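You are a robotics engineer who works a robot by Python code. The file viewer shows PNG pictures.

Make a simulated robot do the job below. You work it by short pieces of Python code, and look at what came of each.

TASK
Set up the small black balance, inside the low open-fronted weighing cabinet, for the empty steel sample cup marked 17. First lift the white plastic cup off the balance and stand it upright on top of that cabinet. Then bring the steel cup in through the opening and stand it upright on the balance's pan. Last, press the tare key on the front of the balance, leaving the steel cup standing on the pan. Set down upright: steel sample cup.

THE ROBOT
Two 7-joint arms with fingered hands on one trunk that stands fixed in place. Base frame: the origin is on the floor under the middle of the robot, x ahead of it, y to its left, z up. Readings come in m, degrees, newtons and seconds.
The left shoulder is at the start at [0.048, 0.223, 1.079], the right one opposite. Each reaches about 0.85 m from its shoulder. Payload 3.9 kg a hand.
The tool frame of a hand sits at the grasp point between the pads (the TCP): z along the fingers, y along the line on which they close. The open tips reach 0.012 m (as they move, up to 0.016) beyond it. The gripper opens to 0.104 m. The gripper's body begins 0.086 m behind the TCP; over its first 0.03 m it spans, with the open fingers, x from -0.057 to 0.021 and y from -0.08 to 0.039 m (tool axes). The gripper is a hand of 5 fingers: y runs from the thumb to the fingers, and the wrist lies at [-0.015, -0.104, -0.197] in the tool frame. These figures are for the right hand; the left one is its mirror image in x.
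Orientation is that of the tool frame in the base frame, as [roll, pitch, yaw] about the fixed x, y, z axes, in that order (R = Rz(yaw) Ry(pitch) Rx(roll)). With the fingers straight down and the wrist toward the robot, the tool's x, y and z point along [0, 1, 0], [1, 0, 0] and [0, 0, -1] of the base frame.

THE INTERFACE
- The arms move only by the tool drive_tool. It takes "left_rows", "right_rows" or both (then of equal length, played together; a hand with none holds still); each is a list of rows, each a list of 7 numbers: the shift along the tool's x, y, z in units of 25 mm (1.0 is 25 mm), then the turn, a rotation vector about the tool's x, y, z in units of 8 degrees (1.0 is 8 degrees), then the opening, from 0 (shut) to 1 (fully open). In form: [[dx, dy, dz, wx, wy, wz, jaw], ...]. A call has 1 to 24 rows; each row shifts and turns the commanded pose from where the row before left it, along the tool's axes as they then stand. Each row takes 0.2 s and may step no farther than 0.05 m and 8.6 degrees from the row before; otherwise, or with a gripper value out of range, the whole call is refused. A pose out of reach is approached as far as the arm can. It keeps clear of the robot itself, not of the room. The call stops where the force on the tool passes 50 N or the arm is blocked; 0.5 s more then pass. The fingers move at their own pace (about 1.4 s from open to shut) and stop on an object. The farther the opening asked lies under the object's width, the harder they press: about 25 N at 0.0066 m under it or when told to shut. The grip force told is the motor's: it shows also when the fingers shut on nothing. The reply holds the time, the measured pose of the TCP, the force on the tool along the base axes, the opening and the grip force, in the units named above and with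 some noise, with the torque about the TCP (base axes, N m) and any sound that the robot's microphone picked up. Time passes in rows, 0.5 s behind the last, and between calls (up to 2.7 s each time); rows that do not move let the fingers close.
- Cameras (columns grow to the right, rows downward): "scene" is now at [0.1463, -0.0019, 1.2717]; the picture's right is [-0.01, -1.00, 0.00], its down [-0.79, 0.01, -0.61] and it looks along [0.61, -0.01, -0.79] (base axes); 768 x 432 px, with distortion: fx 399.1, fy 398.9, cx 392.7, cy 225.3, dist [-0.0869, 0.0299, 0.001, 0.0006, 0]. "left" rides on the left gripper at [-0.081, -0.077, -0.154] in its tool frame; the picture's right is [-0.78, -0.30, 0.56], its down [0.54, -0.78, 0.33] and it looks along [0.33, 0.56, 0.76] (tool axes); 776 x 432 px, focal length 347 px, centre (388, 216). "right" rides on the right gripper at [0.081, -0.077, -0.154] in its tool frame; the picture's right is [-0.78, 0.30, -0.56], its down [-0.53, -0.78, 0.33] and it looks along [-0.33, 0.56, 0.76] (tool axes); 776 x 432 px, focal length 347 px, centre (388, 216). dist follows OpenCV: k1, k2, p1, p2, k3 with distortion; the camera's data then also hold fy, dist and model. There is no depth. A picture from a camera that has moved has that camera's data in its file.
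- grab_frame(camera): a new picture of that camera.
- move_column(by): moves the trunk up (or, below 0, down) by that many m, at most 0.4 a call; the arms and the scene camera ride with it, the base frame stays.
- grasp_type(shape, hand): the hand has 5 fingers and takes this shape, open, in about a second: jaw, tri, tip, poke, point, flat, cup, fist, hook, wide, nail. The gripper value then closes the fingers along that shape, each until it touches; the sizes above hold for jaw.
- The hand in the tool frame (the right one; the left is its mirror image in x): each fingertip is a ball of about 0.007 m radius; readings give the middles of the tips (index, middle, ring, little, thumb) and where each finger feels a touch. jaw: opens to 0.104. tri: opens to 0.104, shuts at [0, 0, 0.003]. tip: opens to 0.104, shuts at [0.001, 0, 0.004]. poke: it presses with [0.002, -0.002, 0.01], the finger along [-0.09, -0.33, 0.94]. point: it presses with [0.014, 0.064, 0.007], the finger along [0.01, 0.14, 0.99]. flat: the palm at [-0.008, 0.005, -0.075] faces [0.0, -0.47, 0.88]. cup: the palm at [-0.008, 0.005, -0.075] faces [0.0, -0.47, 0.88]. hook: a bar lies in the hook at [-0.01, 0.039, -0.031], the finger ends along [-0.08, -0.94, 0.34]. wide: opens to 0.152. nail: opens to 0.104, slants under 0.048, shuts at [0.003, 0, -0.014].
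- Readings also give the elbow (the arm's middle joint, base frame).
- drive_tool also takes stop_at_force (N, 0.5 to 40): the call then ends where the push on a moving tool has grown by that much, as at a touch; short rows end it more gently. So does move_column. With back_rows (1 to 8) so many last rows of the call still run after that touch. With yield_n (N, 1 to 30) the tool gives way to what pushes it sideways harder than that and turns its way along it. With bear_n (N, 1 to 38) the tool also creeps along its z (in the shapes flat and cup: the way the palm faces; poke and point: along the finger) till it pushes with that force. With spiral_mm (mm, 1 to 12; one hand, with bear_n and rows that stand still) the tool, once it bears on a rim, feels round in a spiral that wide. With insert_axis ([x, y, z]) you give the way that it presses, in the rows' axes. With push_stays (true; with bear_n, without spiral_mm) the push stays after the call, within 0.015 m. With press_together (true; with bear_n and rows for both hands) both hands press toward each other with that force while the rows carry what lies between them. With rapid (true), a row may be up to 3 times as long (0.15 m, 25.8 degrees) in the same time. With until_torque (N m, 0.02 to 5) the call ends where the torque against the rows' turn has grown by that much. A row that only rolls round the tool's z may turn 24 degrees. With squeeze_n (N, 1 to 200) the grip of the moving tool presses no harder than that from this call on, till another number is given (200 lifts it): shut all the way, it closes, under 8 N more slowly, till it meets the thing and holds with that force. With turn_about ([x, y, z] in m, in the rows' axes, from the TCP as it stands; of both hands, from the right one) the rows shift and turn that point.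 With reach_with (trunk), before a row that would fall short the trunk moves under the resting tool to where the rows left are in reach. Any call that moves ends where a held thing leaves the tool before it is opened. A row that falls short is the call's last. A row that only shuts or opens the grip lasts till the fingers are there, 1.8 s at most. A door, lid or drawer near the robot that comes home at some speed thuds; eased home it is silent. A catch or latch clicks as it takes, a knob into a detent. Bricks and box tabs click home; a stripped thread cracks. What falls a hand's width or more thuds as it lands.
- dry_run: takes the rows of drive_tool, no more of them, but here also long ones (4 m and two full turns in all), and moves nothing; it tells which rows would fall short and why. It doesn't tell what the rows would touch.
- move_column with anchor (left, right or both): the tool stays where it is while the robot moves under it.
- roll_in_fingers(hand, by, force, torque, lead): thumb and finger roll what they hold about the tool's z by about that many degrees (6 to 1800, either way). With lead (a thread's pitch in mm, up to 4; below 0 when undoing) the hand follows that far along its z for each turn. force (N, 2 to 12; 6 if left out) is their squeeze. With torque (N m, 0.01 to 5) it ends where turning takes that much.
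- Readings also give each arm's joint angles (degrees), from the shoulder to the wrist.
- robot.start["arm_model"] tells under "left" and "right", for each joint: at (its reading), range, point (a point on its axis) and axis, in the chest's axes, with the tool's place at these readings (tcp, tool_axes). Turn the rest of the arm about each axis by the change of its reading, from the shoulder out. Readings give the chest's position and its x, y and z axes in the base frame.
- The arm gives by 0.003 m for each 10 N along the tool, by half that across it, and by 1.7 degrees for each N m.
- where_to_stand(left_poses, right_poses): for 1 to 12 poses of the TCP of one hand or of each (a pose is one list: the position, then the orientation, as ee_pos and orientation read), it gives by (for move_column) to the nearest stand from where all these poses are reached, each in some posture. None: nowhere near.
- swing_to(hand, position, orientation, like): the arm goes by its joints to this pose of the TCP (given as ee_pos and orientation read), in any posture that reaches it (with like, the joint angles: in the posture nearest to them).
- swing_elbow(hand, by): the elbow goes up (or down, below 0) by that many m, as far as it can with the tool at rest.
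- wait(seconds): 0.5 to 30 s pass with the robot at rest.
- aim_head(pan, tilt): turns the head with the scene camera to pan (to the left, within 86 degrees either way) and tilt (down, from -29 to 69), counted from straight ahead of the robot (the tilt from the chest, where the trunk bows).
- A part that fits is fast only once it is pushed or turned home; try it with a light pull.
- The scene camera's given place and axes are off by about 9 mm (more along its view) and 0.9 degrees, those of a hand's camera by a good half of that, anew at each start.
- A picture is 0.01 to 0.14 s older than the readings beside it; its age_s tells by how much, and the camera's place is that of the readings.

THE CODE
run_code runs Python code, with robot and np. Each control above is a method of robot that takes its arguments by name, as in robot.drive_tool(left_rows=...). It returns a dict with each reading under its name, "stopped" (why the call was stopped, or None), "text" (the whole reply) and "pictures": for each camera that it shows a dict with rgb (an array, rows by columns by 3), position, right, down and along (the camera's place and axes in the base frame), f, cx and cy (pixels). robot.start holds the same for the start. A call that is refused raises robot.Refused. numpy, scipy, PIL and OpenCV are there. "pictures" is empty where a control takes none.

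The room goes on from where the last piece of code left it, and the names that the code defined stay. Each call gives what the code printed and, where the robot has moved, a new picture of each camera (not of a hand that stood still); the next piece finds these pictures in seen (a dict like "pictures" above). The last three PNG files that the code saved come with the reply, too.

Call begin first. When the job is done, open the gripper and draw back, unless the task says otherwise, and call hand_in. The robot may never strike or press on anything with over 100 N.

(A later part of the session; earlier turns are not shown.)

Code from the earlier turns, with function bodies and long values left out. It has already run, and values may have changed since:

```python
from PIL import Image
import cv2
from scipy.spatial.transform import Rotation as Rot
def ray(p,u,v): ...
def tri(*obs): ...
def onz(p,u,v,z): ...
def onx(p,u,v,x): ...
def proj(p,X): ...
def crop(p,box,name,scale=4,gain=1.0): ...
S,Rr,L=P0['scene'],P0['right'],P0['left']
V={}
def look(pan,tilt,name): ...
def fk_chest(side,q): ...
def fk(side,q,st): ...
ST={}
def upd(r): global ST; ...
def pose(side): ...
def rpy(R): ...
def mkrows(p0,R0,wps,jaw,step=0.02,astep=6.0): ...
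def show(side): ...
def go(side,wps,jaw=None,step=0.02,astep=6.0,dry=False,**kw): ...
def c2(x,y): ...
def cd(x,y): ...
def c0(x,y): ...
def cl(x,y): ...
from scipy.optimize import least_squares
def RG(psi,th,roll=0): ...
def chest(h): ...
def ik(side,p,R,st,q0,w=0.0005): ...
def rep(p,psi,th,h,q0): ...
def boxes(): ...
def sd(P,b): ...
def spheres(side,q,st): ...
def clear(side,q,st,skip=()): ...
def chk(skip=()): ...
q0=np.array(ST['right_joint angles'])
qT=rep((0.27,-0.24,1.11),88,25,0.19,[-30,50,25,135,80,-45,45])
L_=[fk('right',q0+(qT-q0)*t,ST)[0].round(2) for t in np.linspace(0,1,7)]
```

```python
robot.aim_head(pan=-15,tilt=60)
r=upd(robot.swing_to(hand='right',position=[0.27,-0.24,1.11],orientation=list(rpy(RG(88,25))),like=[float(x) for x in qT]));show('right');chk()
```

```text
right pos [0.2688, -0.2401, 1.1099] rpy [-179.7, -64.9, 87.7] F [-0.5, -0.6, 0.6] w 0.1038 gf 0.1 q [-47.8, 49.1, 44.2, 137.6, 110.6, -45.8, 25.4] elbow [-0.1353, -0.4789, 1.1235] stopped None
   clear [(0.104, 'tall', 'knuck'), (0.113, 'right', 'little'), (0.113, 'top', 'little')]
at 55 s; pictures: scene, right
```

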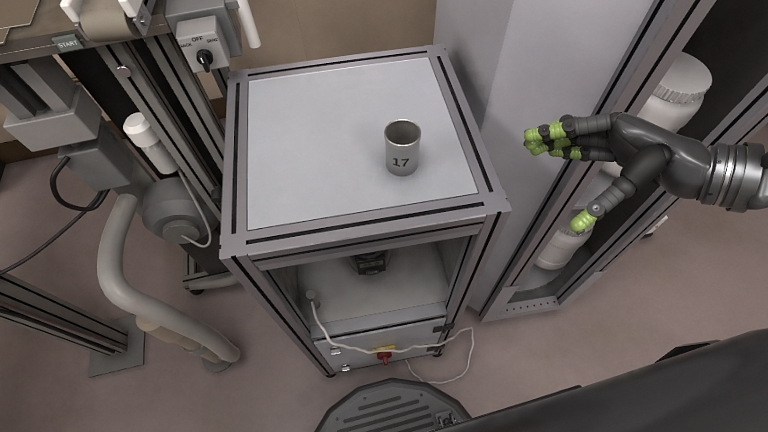

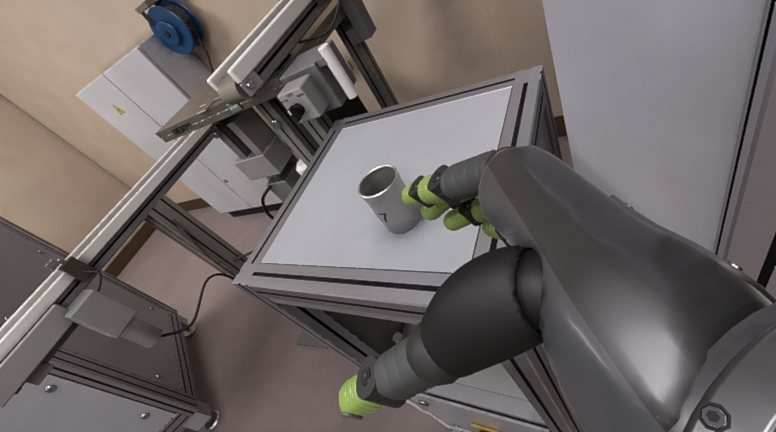

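```python
V['R5']=seen['right'];V['S5']=seen['scene']
OBS=[]
def ob(view,pt,u,v): OBS.append((view,pt,u,v))
def obc(view,box,sc,d):
    for pt,(x,y) in d.items(): ob(view,pt,box[0]+(x+0.5)/sc-0.5,box[1]+(y+0.5)/sc-0.5)
obc('R4',(190,70),4,{'pFL':(176,1029),'pBL':(505,364),'pBR':(1247,146),'gFL':(146,1087),'gLF':(136,1031),'gBR':(1251,114),'gRB':(1305,128),'rim':(738,617)})
obc('R1',(0,30),3,{'pBL':(662,98),'pBR':(1200,527),'pFR':(924,1131),'gFR':(904,1186),'gRF':(966,1155),'gRB':(1226,551),'gLB':(622,68),'gBL':(682,78),'rim':(863,805)})
obc('R2',(0,100),3,{'pFL':(108,545),'pBL':(603,93),'pBR':(1043,412),'pFR':(789,886),'gFL':(62,583),'gLF':(57,522),'gFR':(770,926),'gRF':(820,905),'gRB':(1064,429),'gBR':(1055,393),'gLB':(571,73),'gBL':(620,76),'rim':(732,651)})
obc('R0',(100,80),3,{'pFR':(398,662),'pBR':(757,141),'gFR':(368,711),'gRF':(443,692),'gRB':(785,166),'gBR':(773,123),'rim':(302,271)})
obc('S0',(0,0),2,{'pFL':(550,449),'pBL':(661,106),'pBR':(1127,122),'pFR':(1262,486),'gFL':(538,483),'gLF':(510,448),'gFR':(1277,522),'gRF':(1303,490),'gRB':(1153,125),'gLB':(634,104),'rim':(1066,254)})
obc('L2',(560,130),4,{'pFL':(242,253),'gFL':(288,326),'gLF':(152,301)})
crop(V['S5'],(210,35,520,270),'a.png',4)
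crop(V['R5'],(220,55,560,300),'b.png',4)
r=go('right',[((0.21,-0.24,1.05),RG(90,25)),((0.21,-0.23,0.92),RG(85,25))]);chk()
```

```text
right pos [0.2115, -0.228, 0.9204] rpy [179.5, -65.0, 85.8] F [0.5, -0.1, 0.7] w 0.1038 gf 0.0 q [-46.5, 21.4, 24.3, 120.2, 104.6, -53.1, -12.8] elbow [-0.1982, -0.3506, 1.0548] stopped None
   clear [(0.039, 'right', 'knuck'), (0.039, 'top', 'knuck'), (0.154, 'tall', 'knuck')]
at 58 s; pictures: scene, right, a.png, b.png
```

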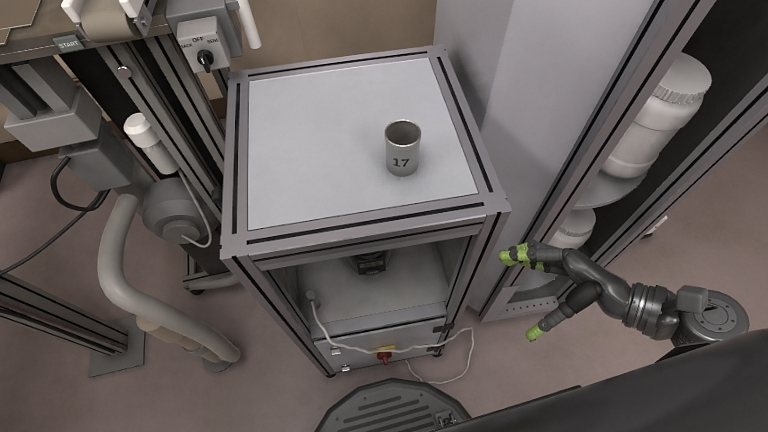

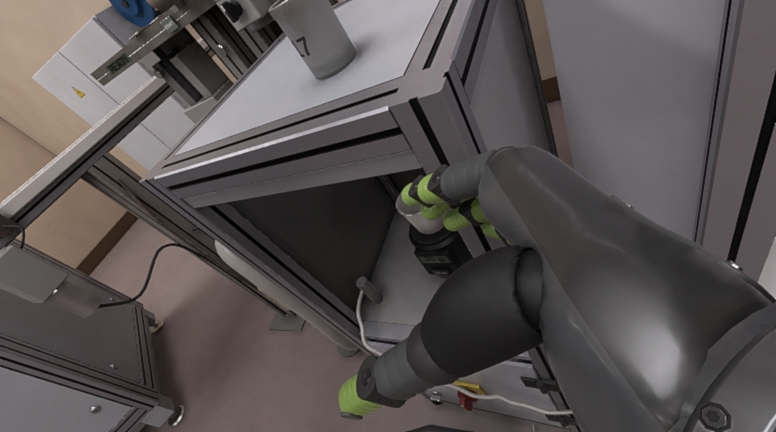

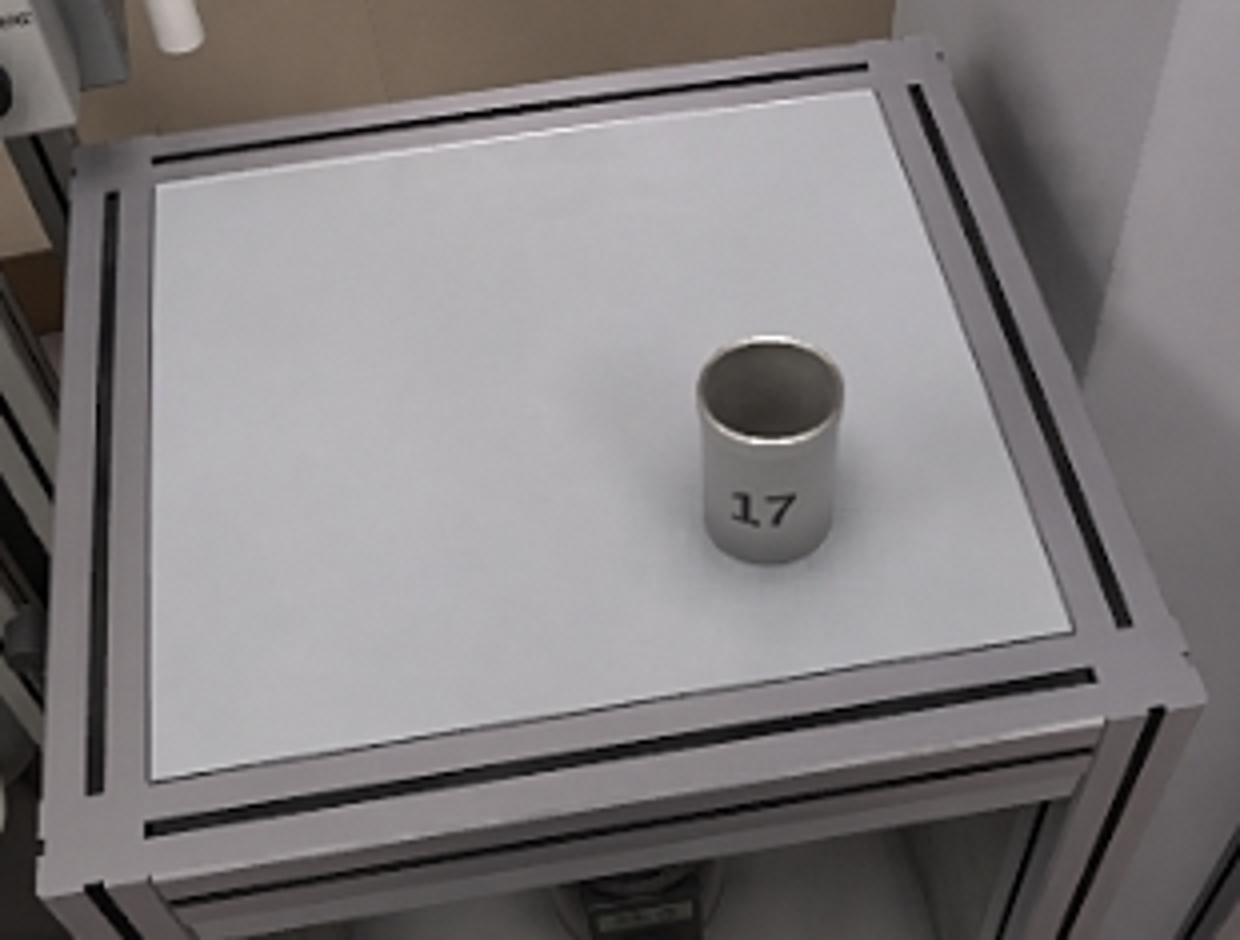

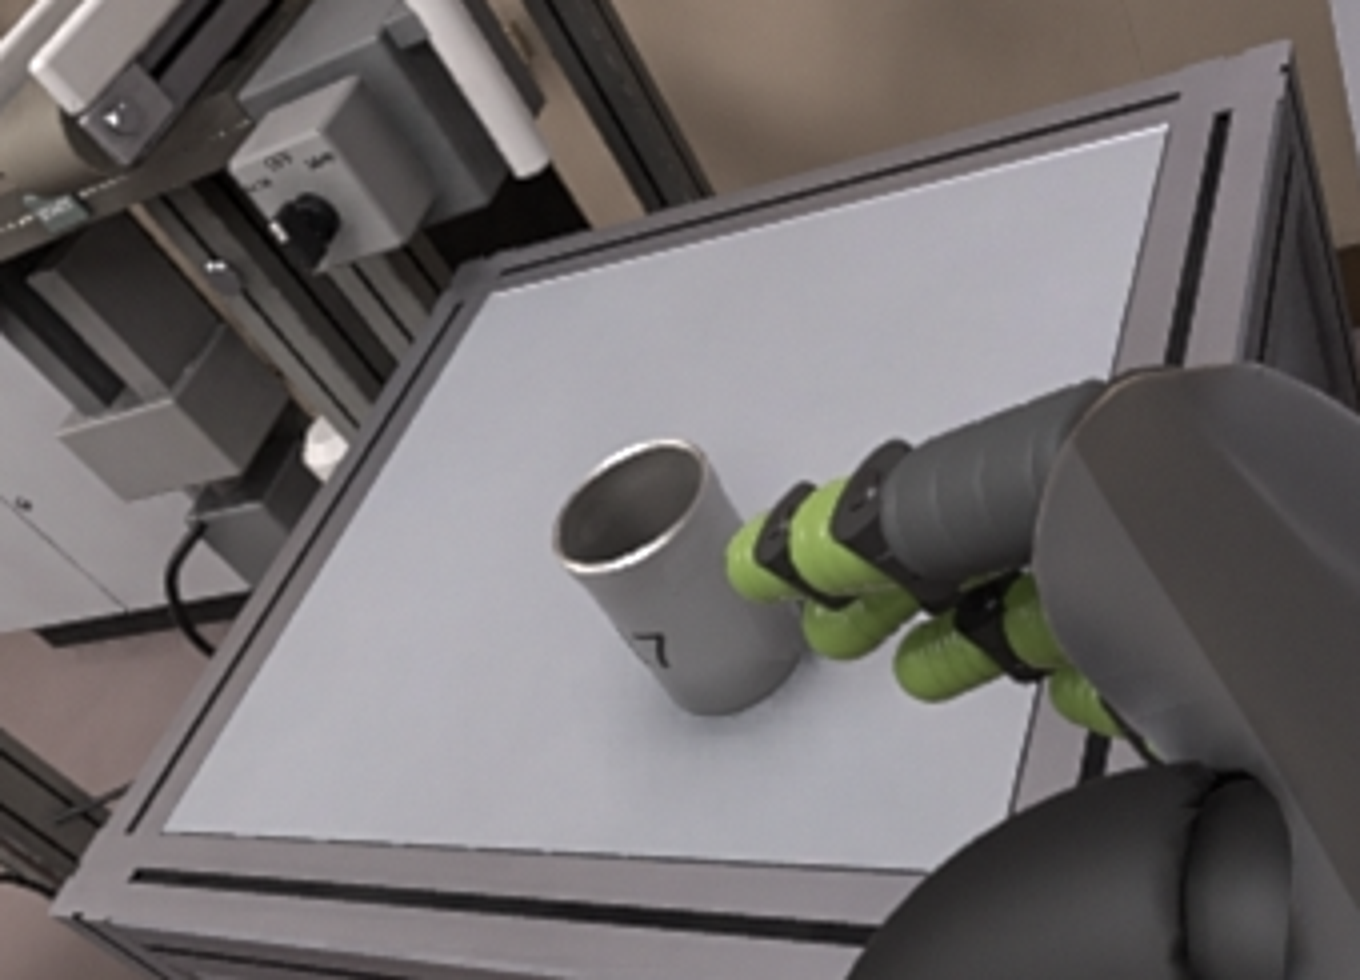

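```python
V['R6']=seen['right']
obc('S5',(210,35),4,{'pFL':(151,780),'pBL':(156,185),'pBR':(873,90),'pFR':(1072,631),'gFL':(145,830),'gLF':(95,795),'gFR':(1094,674),'gRF':(1126,627),'gRB':(914,85),'gBR':(868,66),'gLB':(112,192),'gBL':(153,160),'rim':(770,390)})
obc('R5',(220,55),4,{'pFL':(163,832),'pBL':(492,294),'pBR':(1168,123),'gFL':(134,875),'gLF':(130,833),'gBR':(1179,96),'gRB':(1222,113),'rim':(631,507)})
CAL={'R':np.zeros(6),'S':np.zeros(6),'L':np.zeros(6)}
def corr(p,c):
    M=np.stack([p['right'],p['down'],p['along']],1);M2=M@Rot.from_rotvec(c[3:]).as_matrix()
    q=dict(p);q['position']=np.array(p['position'])+M@c[:3];q['right'],q['down'],q['along']=M2.T;return q
def kind(n): return n[0] if n[0] in 'RL' else 'S'
def cv_(n): return corr(V[n],CAL[kind(n)])
PT={}
def ba(verbose=True):
    names=sorted({o[1] for o in OBS if sum(1 for b in OBS if b[1]==o[1])>=2})
    X0=np.array([tri(*[(V[v],u,w) for v,pt,u,w in OBS if pt==n])[0] for n in names])
    def f(x):
        cal={'R':x[:6],'S':x[6:12],'L':x[12:18]};X=x[18:].reshape(-1,3);res=[]
        cs={v:corr(V[v],cal[kind(v)]) for v in {o[0] for o in OBS}}
        for v,pt,u,w in OBS:
            if pt in names: res+=list((proj(cs[v],X[names.index(pt)])[0]-[u,w])/0.7)
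        for k,s in (('R',0.6),('S',1),('L',0.6)): res+=list(cal[k][:3]/(0.006*s))+list(cal[k][3:]/(0.01*s))
        return np.array(res)
    r=least_squares(f,np.r_[np.zeros(18),X0.ravel()],loss='soft_l1',x_scale=0.01)
    CAL.update({'R':r.x[:6],'S':r.x[6:12],'L':r.x[12:18]})
    for n,X in zip(names,r.x[18:].reshape(-1,3)): PT[n]=X
    e=f(r.x)[:-18]*0.7
    print('rms px',np.sqrt((e**2).mean()).round(2),'max',np.abs(e).max().round(1));print({k:(v[:3].round(4),np.degrees(v[3:]).round(2)) for k,v in CAL.items()})
    if verbose:
        for n in names: print(n,PT[n])
ba()
r=go('right',[((0.22,-0.18,0.80),RG(70,25))]);chk()
```

```text
rms px 0.31 max 1.1
{'R': (array([-0.0031, -0.0025,  0.0013]), array([-0.29,  0.13, -0.13])), 'S': (array([-0.0099, -0.0005,  0.0126]), array([ 0.22, -0.47, -0.23])), 'L': (array([ 0.0009,  0.0035, -0.0015]), array([-0.11,  0.09,  0.09]))}
gBL [0.7312 0.0997 0.9585]
gBR [ 0.7076 -0.2433  0.9585]
gFL [0.3716 0.1258 0.9566]
gFR [ 0.3466 -0.2187  0.9577]
gLB [0.7136 0.1197 0.9591]
gLF [0.3911 0.1428 0.9574]
gRB [ 0.6862 -0.2602  0.9595]
gRF [ 0.3637 -0.2383  0.9582]
pBL [0.7152 0.1001 0.9567]
pBR [ 0.6889 -0.2406  0.9592]
pFL [0.3907 0.1229 0.9573]
pFR [ 0.3661 -0.2183  0.9586]
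rim [ 0.4467 -0.1212  1.0302]
right pos [0.2212, -0.1806, 0.8014] rpy [-179.8, -65.2, 69.5] F [0.2, -0.4, -0.1] w 0.1038 gf 0.0 q [-43.4, 10.9, 8.1, 103.9, 111.7, -33.8, -36.5] elbow [-0.1986, -0.2871, 1.0278] stopped None
   clear [(0.047, 'right', 'tips'), (0.079, 'top', 'knuck'), (0.196, 'tall', 'knuck')]
at 60 s; pictures: scene, right
```

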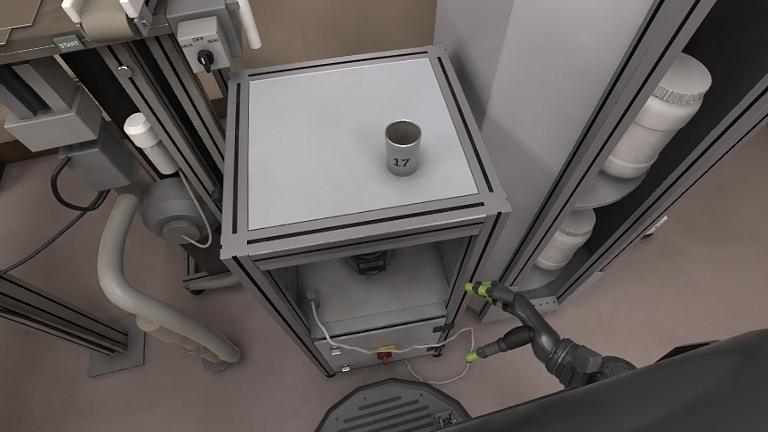

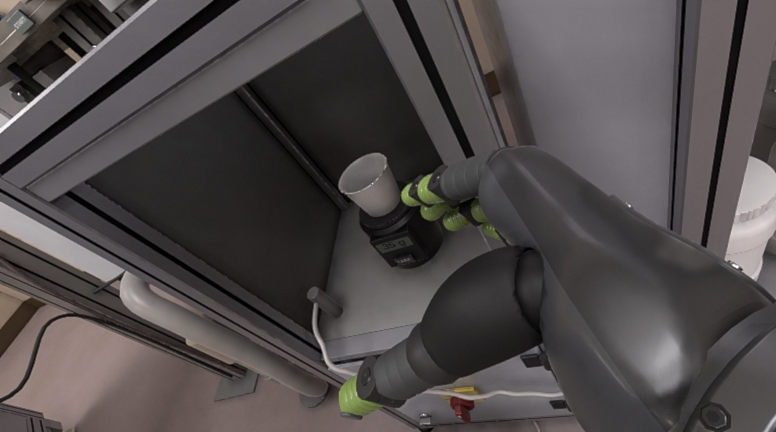

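```python
V['R7']=seen['right']
crop(V['R7'],(300,130,470,290),'a.png',7,1.6)
r=go('right',[((0.24,-0.12,0.77),RG(62,25)),((0.30,-0.09,0.75),RG(50,25))]);chk()
V['R8']=robot.grab_frame(camera='right')['pictures']['right']
```

```text
right pos [0.299, -0.0911, 0.7497] rpy [179.7, -65.2, 50.2] F [0.8, -0.9, 0.0] w 0.1038 gf 0.0 q [-32.3, -6.5, -3.1, 91.0, 141.3, -12.9, -78.1] elbow [-0.1492, -0.1851, 0.991] stopped None
   clear [(0.039, 'right', 'knuck'), (0.102, 'top', 'knuck'), (0.15, 'bal', 'tips')]
at 63 s; pictures: scene, right, a.png
```

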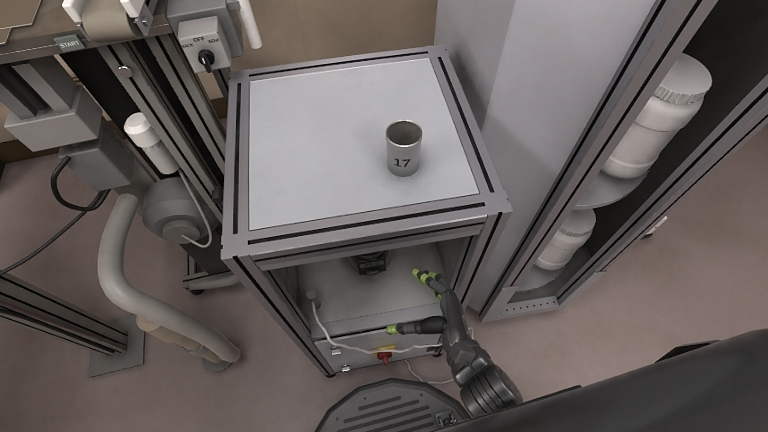

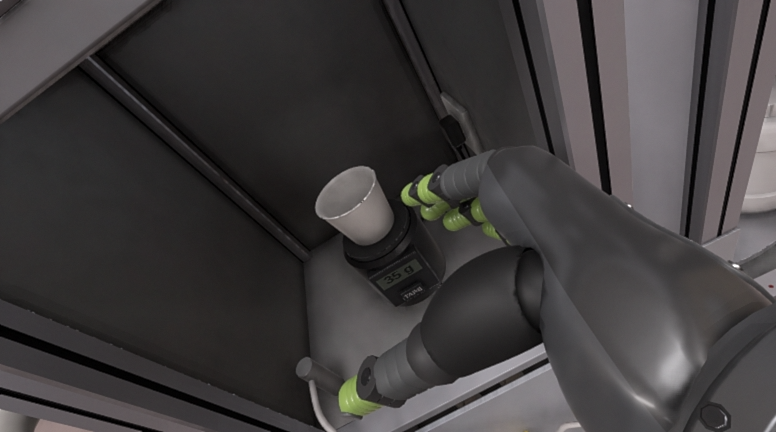

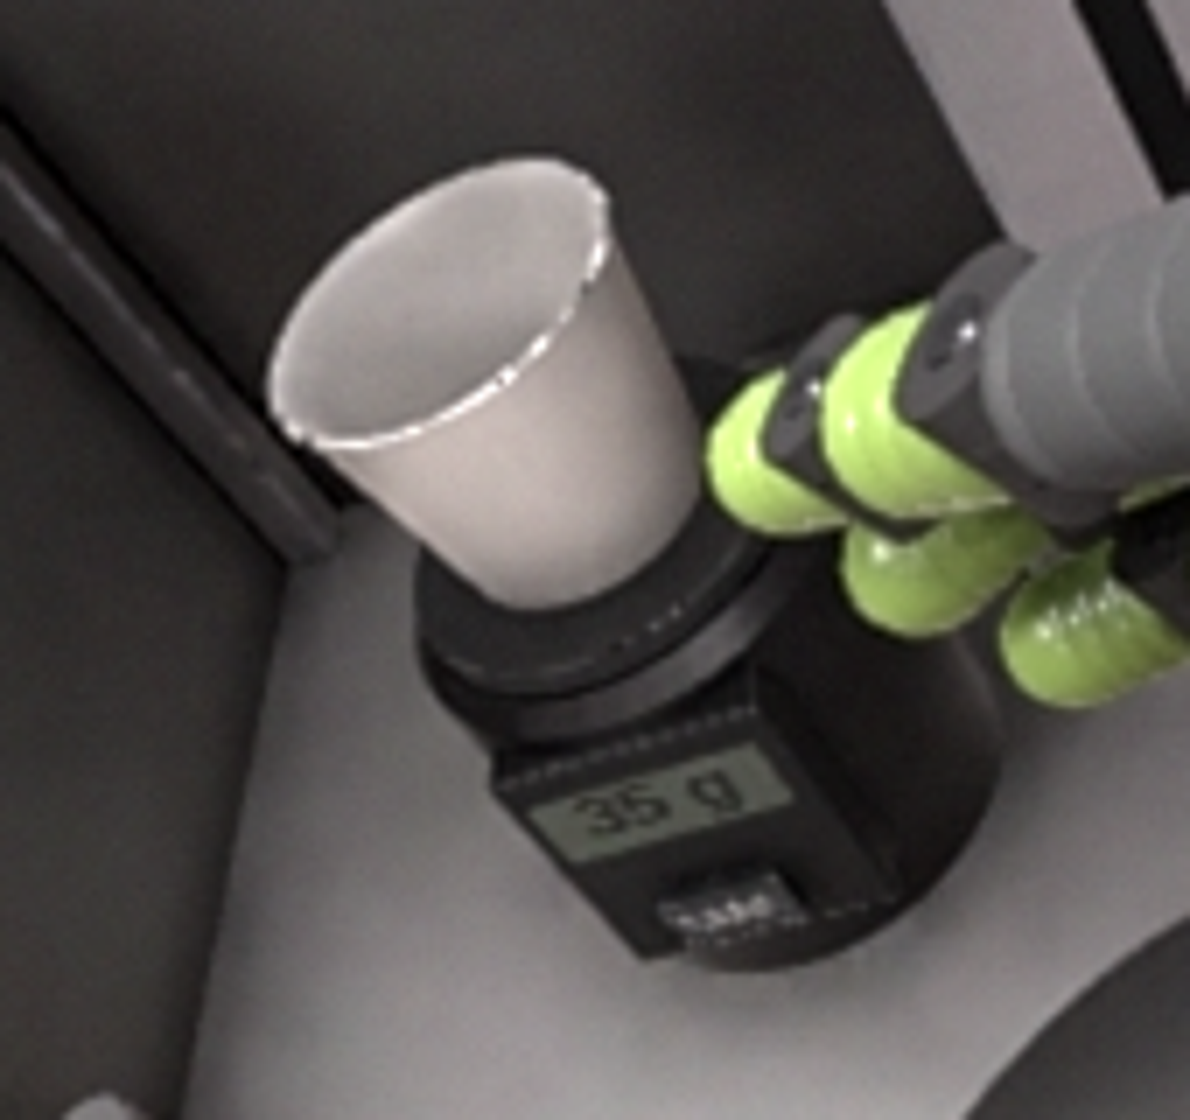

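```python
crop(V['R8'],(300,150,470,320),'a.png',7,1.8)
r=upd(robot.move_column(by=-0.1,anchor='right'));show('right');chk();print(r['chest position'])
r=go('right',[((0.38,-0.05,0.74),RG(42,25))]);chk()
V['R9']=robot.grab_frame(camera='right')['pictures']['right']
crop(V['R9'],(300,150,520,350),'b.png',6,1.8)
```

```text
right pos [0.299, -0.0897, 0.7505] rpy [179.4, -65.0, 50.5] F [-0.6, 0.2, 0.5] w 0.1038 gf 0.1 q [-38.3, 3.2, -13.1, 115.5, 142.5, 6.1, -73.5] elbow [-0.174, -0.2383, 0.9163] stopped None
   clear [(0.039, 'right', 'knuck'), (0.102, 'top', 'knuck'), (0.151, 'bal', 'tips')]
[-0.0223, 0.0021, 1.1768]
right pos [0.3804, -0.0516, 0.7397] rpy [-179.8, -65.0, 41.8] F [0.5, -1.4, 0.2] w 0.1038 gf 0.0 q [-15.3, 12.9, -36.4, 105.4, 114.3, 37.5, -31.7] elbow [-0.0621, -0.2856, 0.8601] stopped None
   clear [(0.055, 'top', 'cam'), (0.067, 'right', 'knuck'), (0.106, 'bal', 'tips')]
at 68 s; pictures: scene, right, left, a.png, b.png
```

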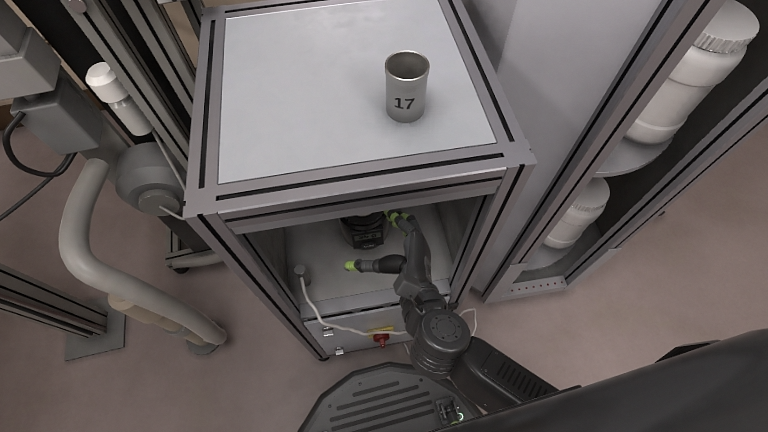

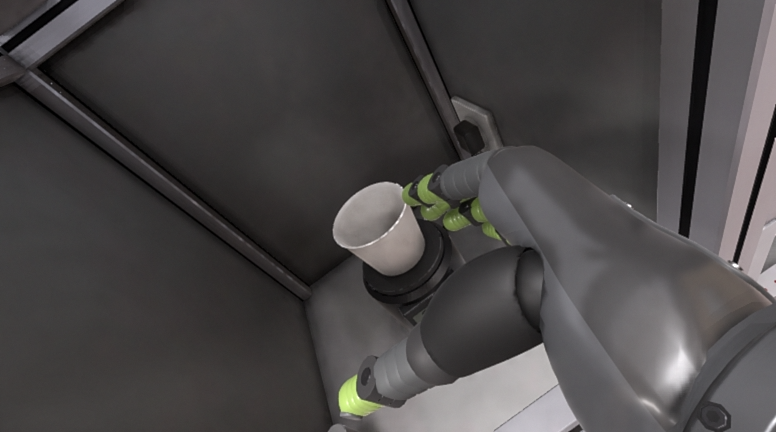

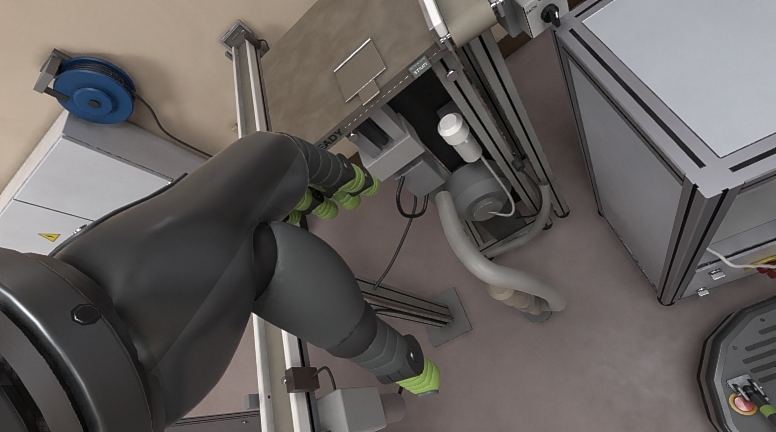

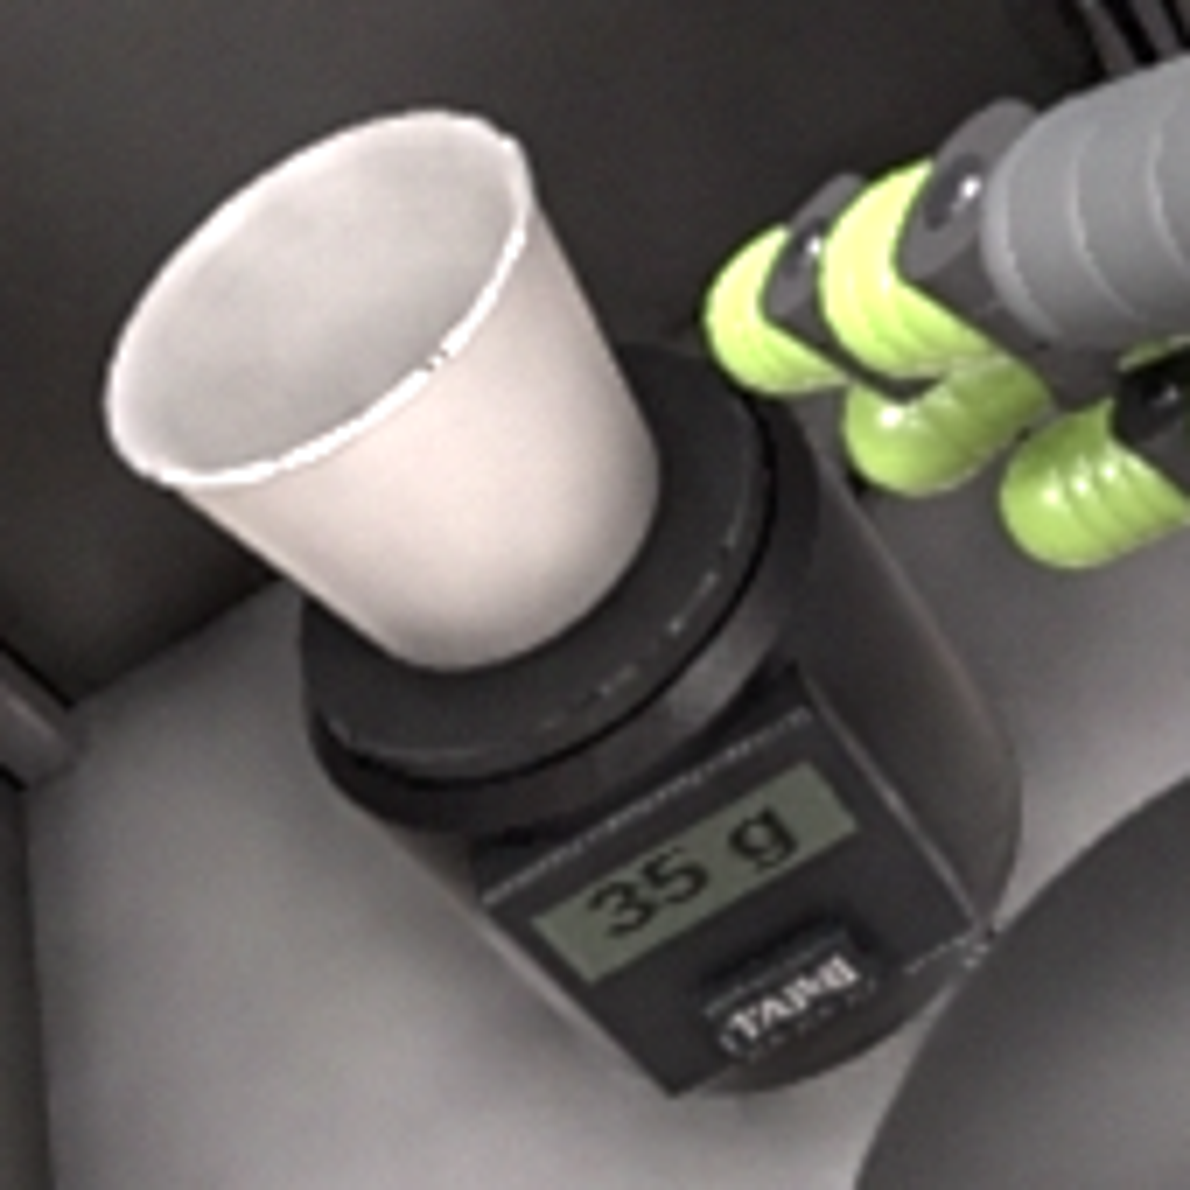

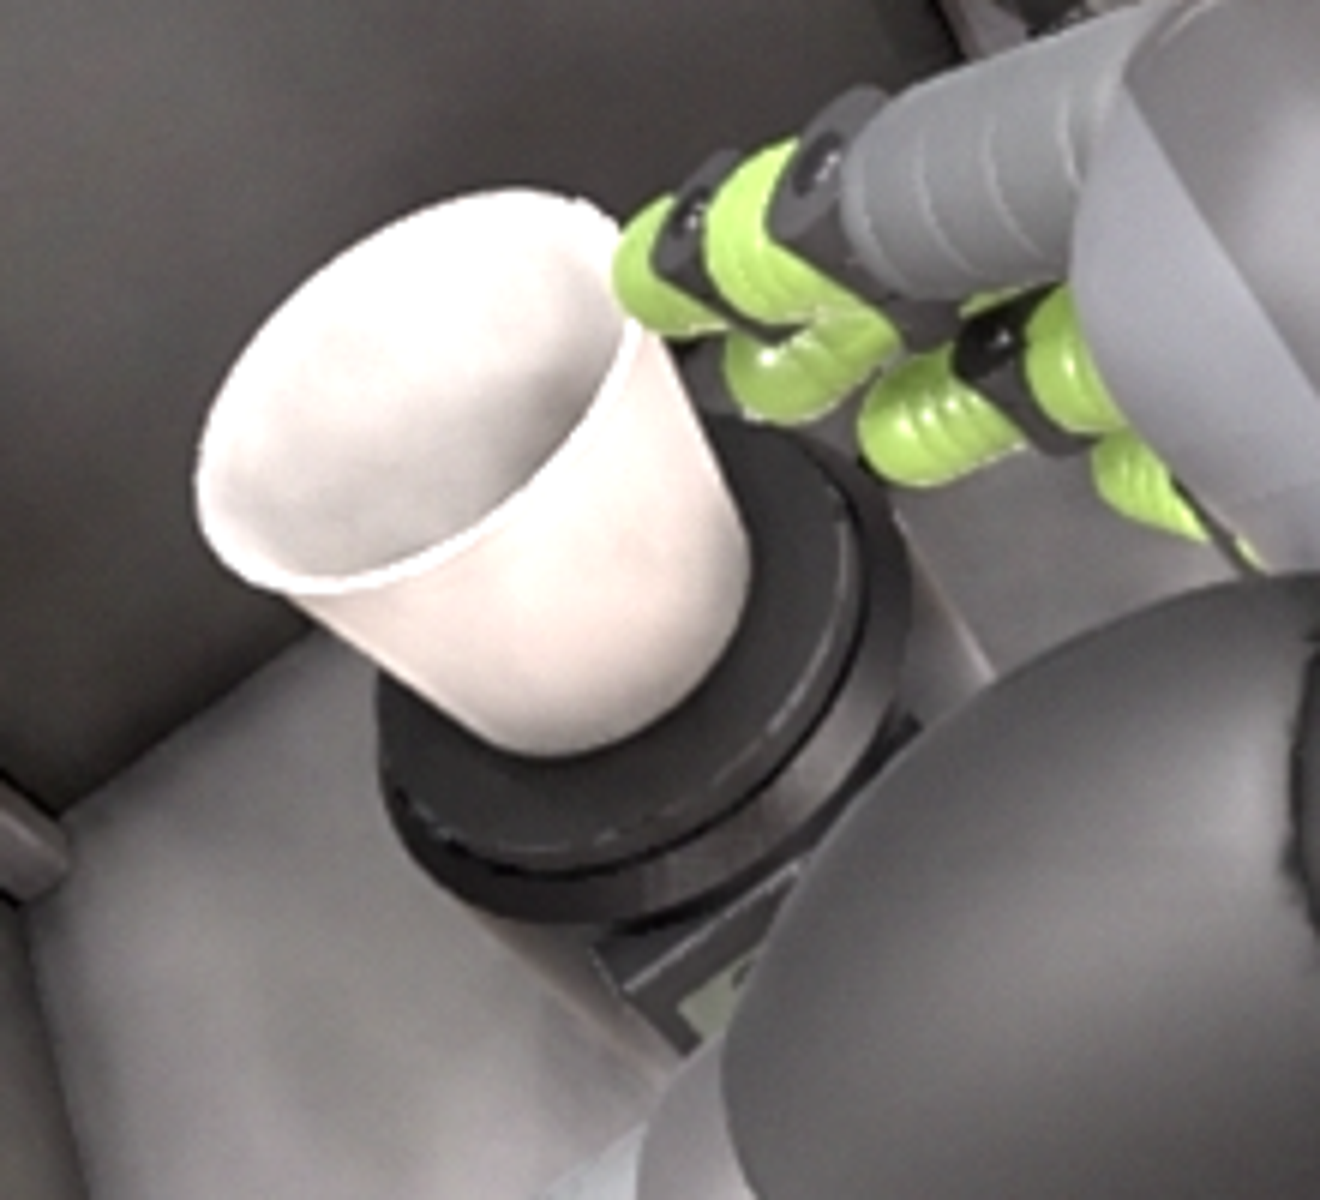

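```python
V['S9']=seen['scene']
obc('R7',(300,130),7,{'dTL':(525,808),'dBL':(576,865),'dTR':(754,739),'dBR':(796,797),'key':(728,912),'panelBL':(645,960),'panelTL':(493,783),'panelTR':(756,708)})
obc('R8',(300,150),7,{'dTL':(530,918),'dBL':(589,984),'dTR':(810,760),'dBR':(860,829),'key':(794,998),'panelBL':(672,1096),'panelTL':(484,899),'panelTR':(808,712)})
obc('R9',(300,150),6,{'dTL':(676,1003),'panelTL':(622,990)})
obc('d68',(320,70),5,{'dTL':(490,279),'dBL':(488,309),'dTR':(646,289),'dBR':(642,320),'key':(556,356),'panelBL':(467,353),'sillL':(100,592),'sillR':(950,650),'post':(142,396)})
obc('S2',(300,210),5,{'dTL':(611,209),'dBL':(607,240),'dTR':(799,221),'dBR':(793,252),'key':(690,288),'panelBL':(582,284),'sillL':(135,572),'sillR':(1188,646),'post':(190,350)})
ob('R7','post',313.5,293.5);ob('R8','post',304,367.5)
ba()
def cpts(box,sc,L): return [(box[0]+(x+0.5)/sc-0.5,box[1]+(y+0.5)/sc-0.5) for x,y in L]
def fitcirc(data,x0,fix=None):
    def f(x):
        res=[]
        for v,L in data.items():
            c=cv_(v)
            for u,w in L:
                P=onz(c,u,w,x[2]);res.append(np.hypot(P[0]-x[0],P[1]-x[1])-x[3])
        if fix: res+=[10*(x[i]-val) for i,val in fix.items()]
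        return np.array(res)
    r=least_squares(f,x0);print(r.x,'rms',np.sqrt((r.fun**2).mean()).round(4));return r.x
rim=fitcirc({'R7':cpts((300,130),7,[(268,390),(300,305),(400,205),(520,155),(590,178),(610,225),(570,315),(480,400),(360,448),(295,437)]),
 'R8':cpts((300,150),7,[(104,400),(140,305),(260,180),(420,110),(505,135),(533,195),(490,310),(370,425),(220,486),(135,465)]),
 'R9':cpts((300,150),6,[(195,490),(230,380),(350,250),(510,187),(600,207),(600,420),(480,535),(340,594),(240,572)])},[0.52,-0.07,0.7,0.035])
foot=fitcirc({'R7':cpts((300,130),7,[(490,597),(545,610),(620,585),(680,530),(700,480)]),
 'R8':cpts((300,150),7,[(400,655),(460,672),(550,640),(630,560),(660,480)]),
 'R9':cpts((300,150),6,[(500,745),(560,758),(650,725),(725,645),(750,560)])},[0.52,-0.07,0.63,0.025])
pan=fitcirc({'R7':cpts((300,130),7,[(440,655),(500,675),(610,652),(680,605)]),
 'R8':cpts((300,150),7,[(330,720),(400,752),(540,728),(620,680),(710,580),(745,500),(740,410)]),
 'R9':cpts((300,150),6,[(420,822),(500,855),(600,838),(720,770),(800,690),(845,580),(835,500)])},[0.52,-0.07,0.63,0.045])
```

```text
rms px 0.4 max 1.5
{'R': (array([-0.0058, -0.0019, -0.0004]), array([-0.54,  0.12, -0.13])), 'S': (array([-0.0128,  0.001 ,  0.0103]), array([ 0.06, -0.24, -0.23])), 'L': (array([ 0.0018,  0.0064, -0.0023]), array([-0.14,  0.14,  0.12]))}
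dBL [ 0.4738 -0.0291  0.5507]
dBR [ 0.4691 -0.0873  0.5519]
dTL [ 0.4742 -0.0288  0.5742]
dTR [ 0.4712 -0.0866  0.572 ]
gBL [0.7262 0.1    0.9583]
gBR [ 0.7006 -0.2415  0.9605]
gFL [0.3674 0.1268 0.958 ]
gFR [ 0.3423 -0.2166  0.9593]
gLB [0.7087 0.12   0.9589]
gLF [0.3868 0.1437 0.9588]
gRB [ 0.6798 -0.2582  0.9612]
gRF [ 0.3592 -0.2362  0.9599]
key [ 0.4674 -0.0573  0.5244]
pBL [0.7094 0.1004 0.9573]
pBR [ 0.6825 -0.2388  0.9609]
pFL [0.3865 0.1239 0.9586]
pFR [ 0.3617 -0.2162  0.9601]
panelBL [ 0.4778 -0.0237  0.5046]
panelTL [ 0.4814 -0.0225  0.5776]
panelTR [ 0.4685 -0.0926  0.5849]
post [0.434  0.0995 0.5567]
rim [ 0.4425 -0.1196  1.0312]
sillL [0.3851 0.1233 0.4798]
sillR [ 0.3591 -0.2149  0.4903]
[ 0.5332 -0.0617  0.6727  0.0432] rms 0.0013
[ 0.5317 -0.0612  0.604   0.0311] rms 0.0011
[ 0.5377 -0.061   0.5996  0.0513] rms 0.0012
at 68 s; pictures: none, as the robot has not moved
```

```python
p,R=pose('right');tips=np.array(ST['right_fingertips'])@R.T+p
print(proj(V['R9'],tips));print(proj(cv_('R9'),tips))
def overlay(view,box,sc,name,pts=None,circs=(),gain=1.0,cam=None):
    c=cam or cv_(view)
    a=np.clip(c['rgb'].astype(float)*gain,0,255).astype(np.uint8)[box[1]:box[3],box[0]:box[2]]
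    a=cv2.resize(a,None,fx=sc,fy=sc,interpolation=cv2.INTER_CUBIC)
    def px(P): return ((proj(c,P)-box[:2]+0.5)*sc-0.5).round().astype(int)
    if pts is not None:
        for P in pts:
            X=np.array(P[:3]);r=int((P[3] if len(P)>3 else 0.001)*c['f']/np.linalg.norm(X-c['position'])*sc)
            cv2.circle(a,tuple(int(t) for t in px(X)[0]),max(r,2),(255,0,0),1)
    for x,y,z,r in circs:
        t=np.linspace(0,2*np.pi,60);cv2.polylines(a,[px(np.stack([x+r*np.cos(t),y+r*np.sin(t),z+0*t],1)).astype(np.int32)],True,(0,255,255),1)
    Image.fromarray(a).save(name)
overlay('R9',(320,160,520,432),5,'a.png',[list(t)+[0.007] for t in tips],[rim,foot,pan])
crop(V['R7'],(0,0,500,260),'b.png',3,1.5)
crop(V['R6'],(130,60,480,260),'c.png',4,1.5)
```

```text
[[405.8704 194.3022]
 [425.2618 208.0409]
 [448.1904 219.8087]
 [485.952  225.887 ]
 [349.0496 392.5511]]
[[414.265  194.0514]
 [433.3079 207.7285]
 [456.0167 219.4836]
 [494.0396 225.7597]
 [360.9897 392.0396]]
at 68 s; pictures: a.png, b.png, c.png
```

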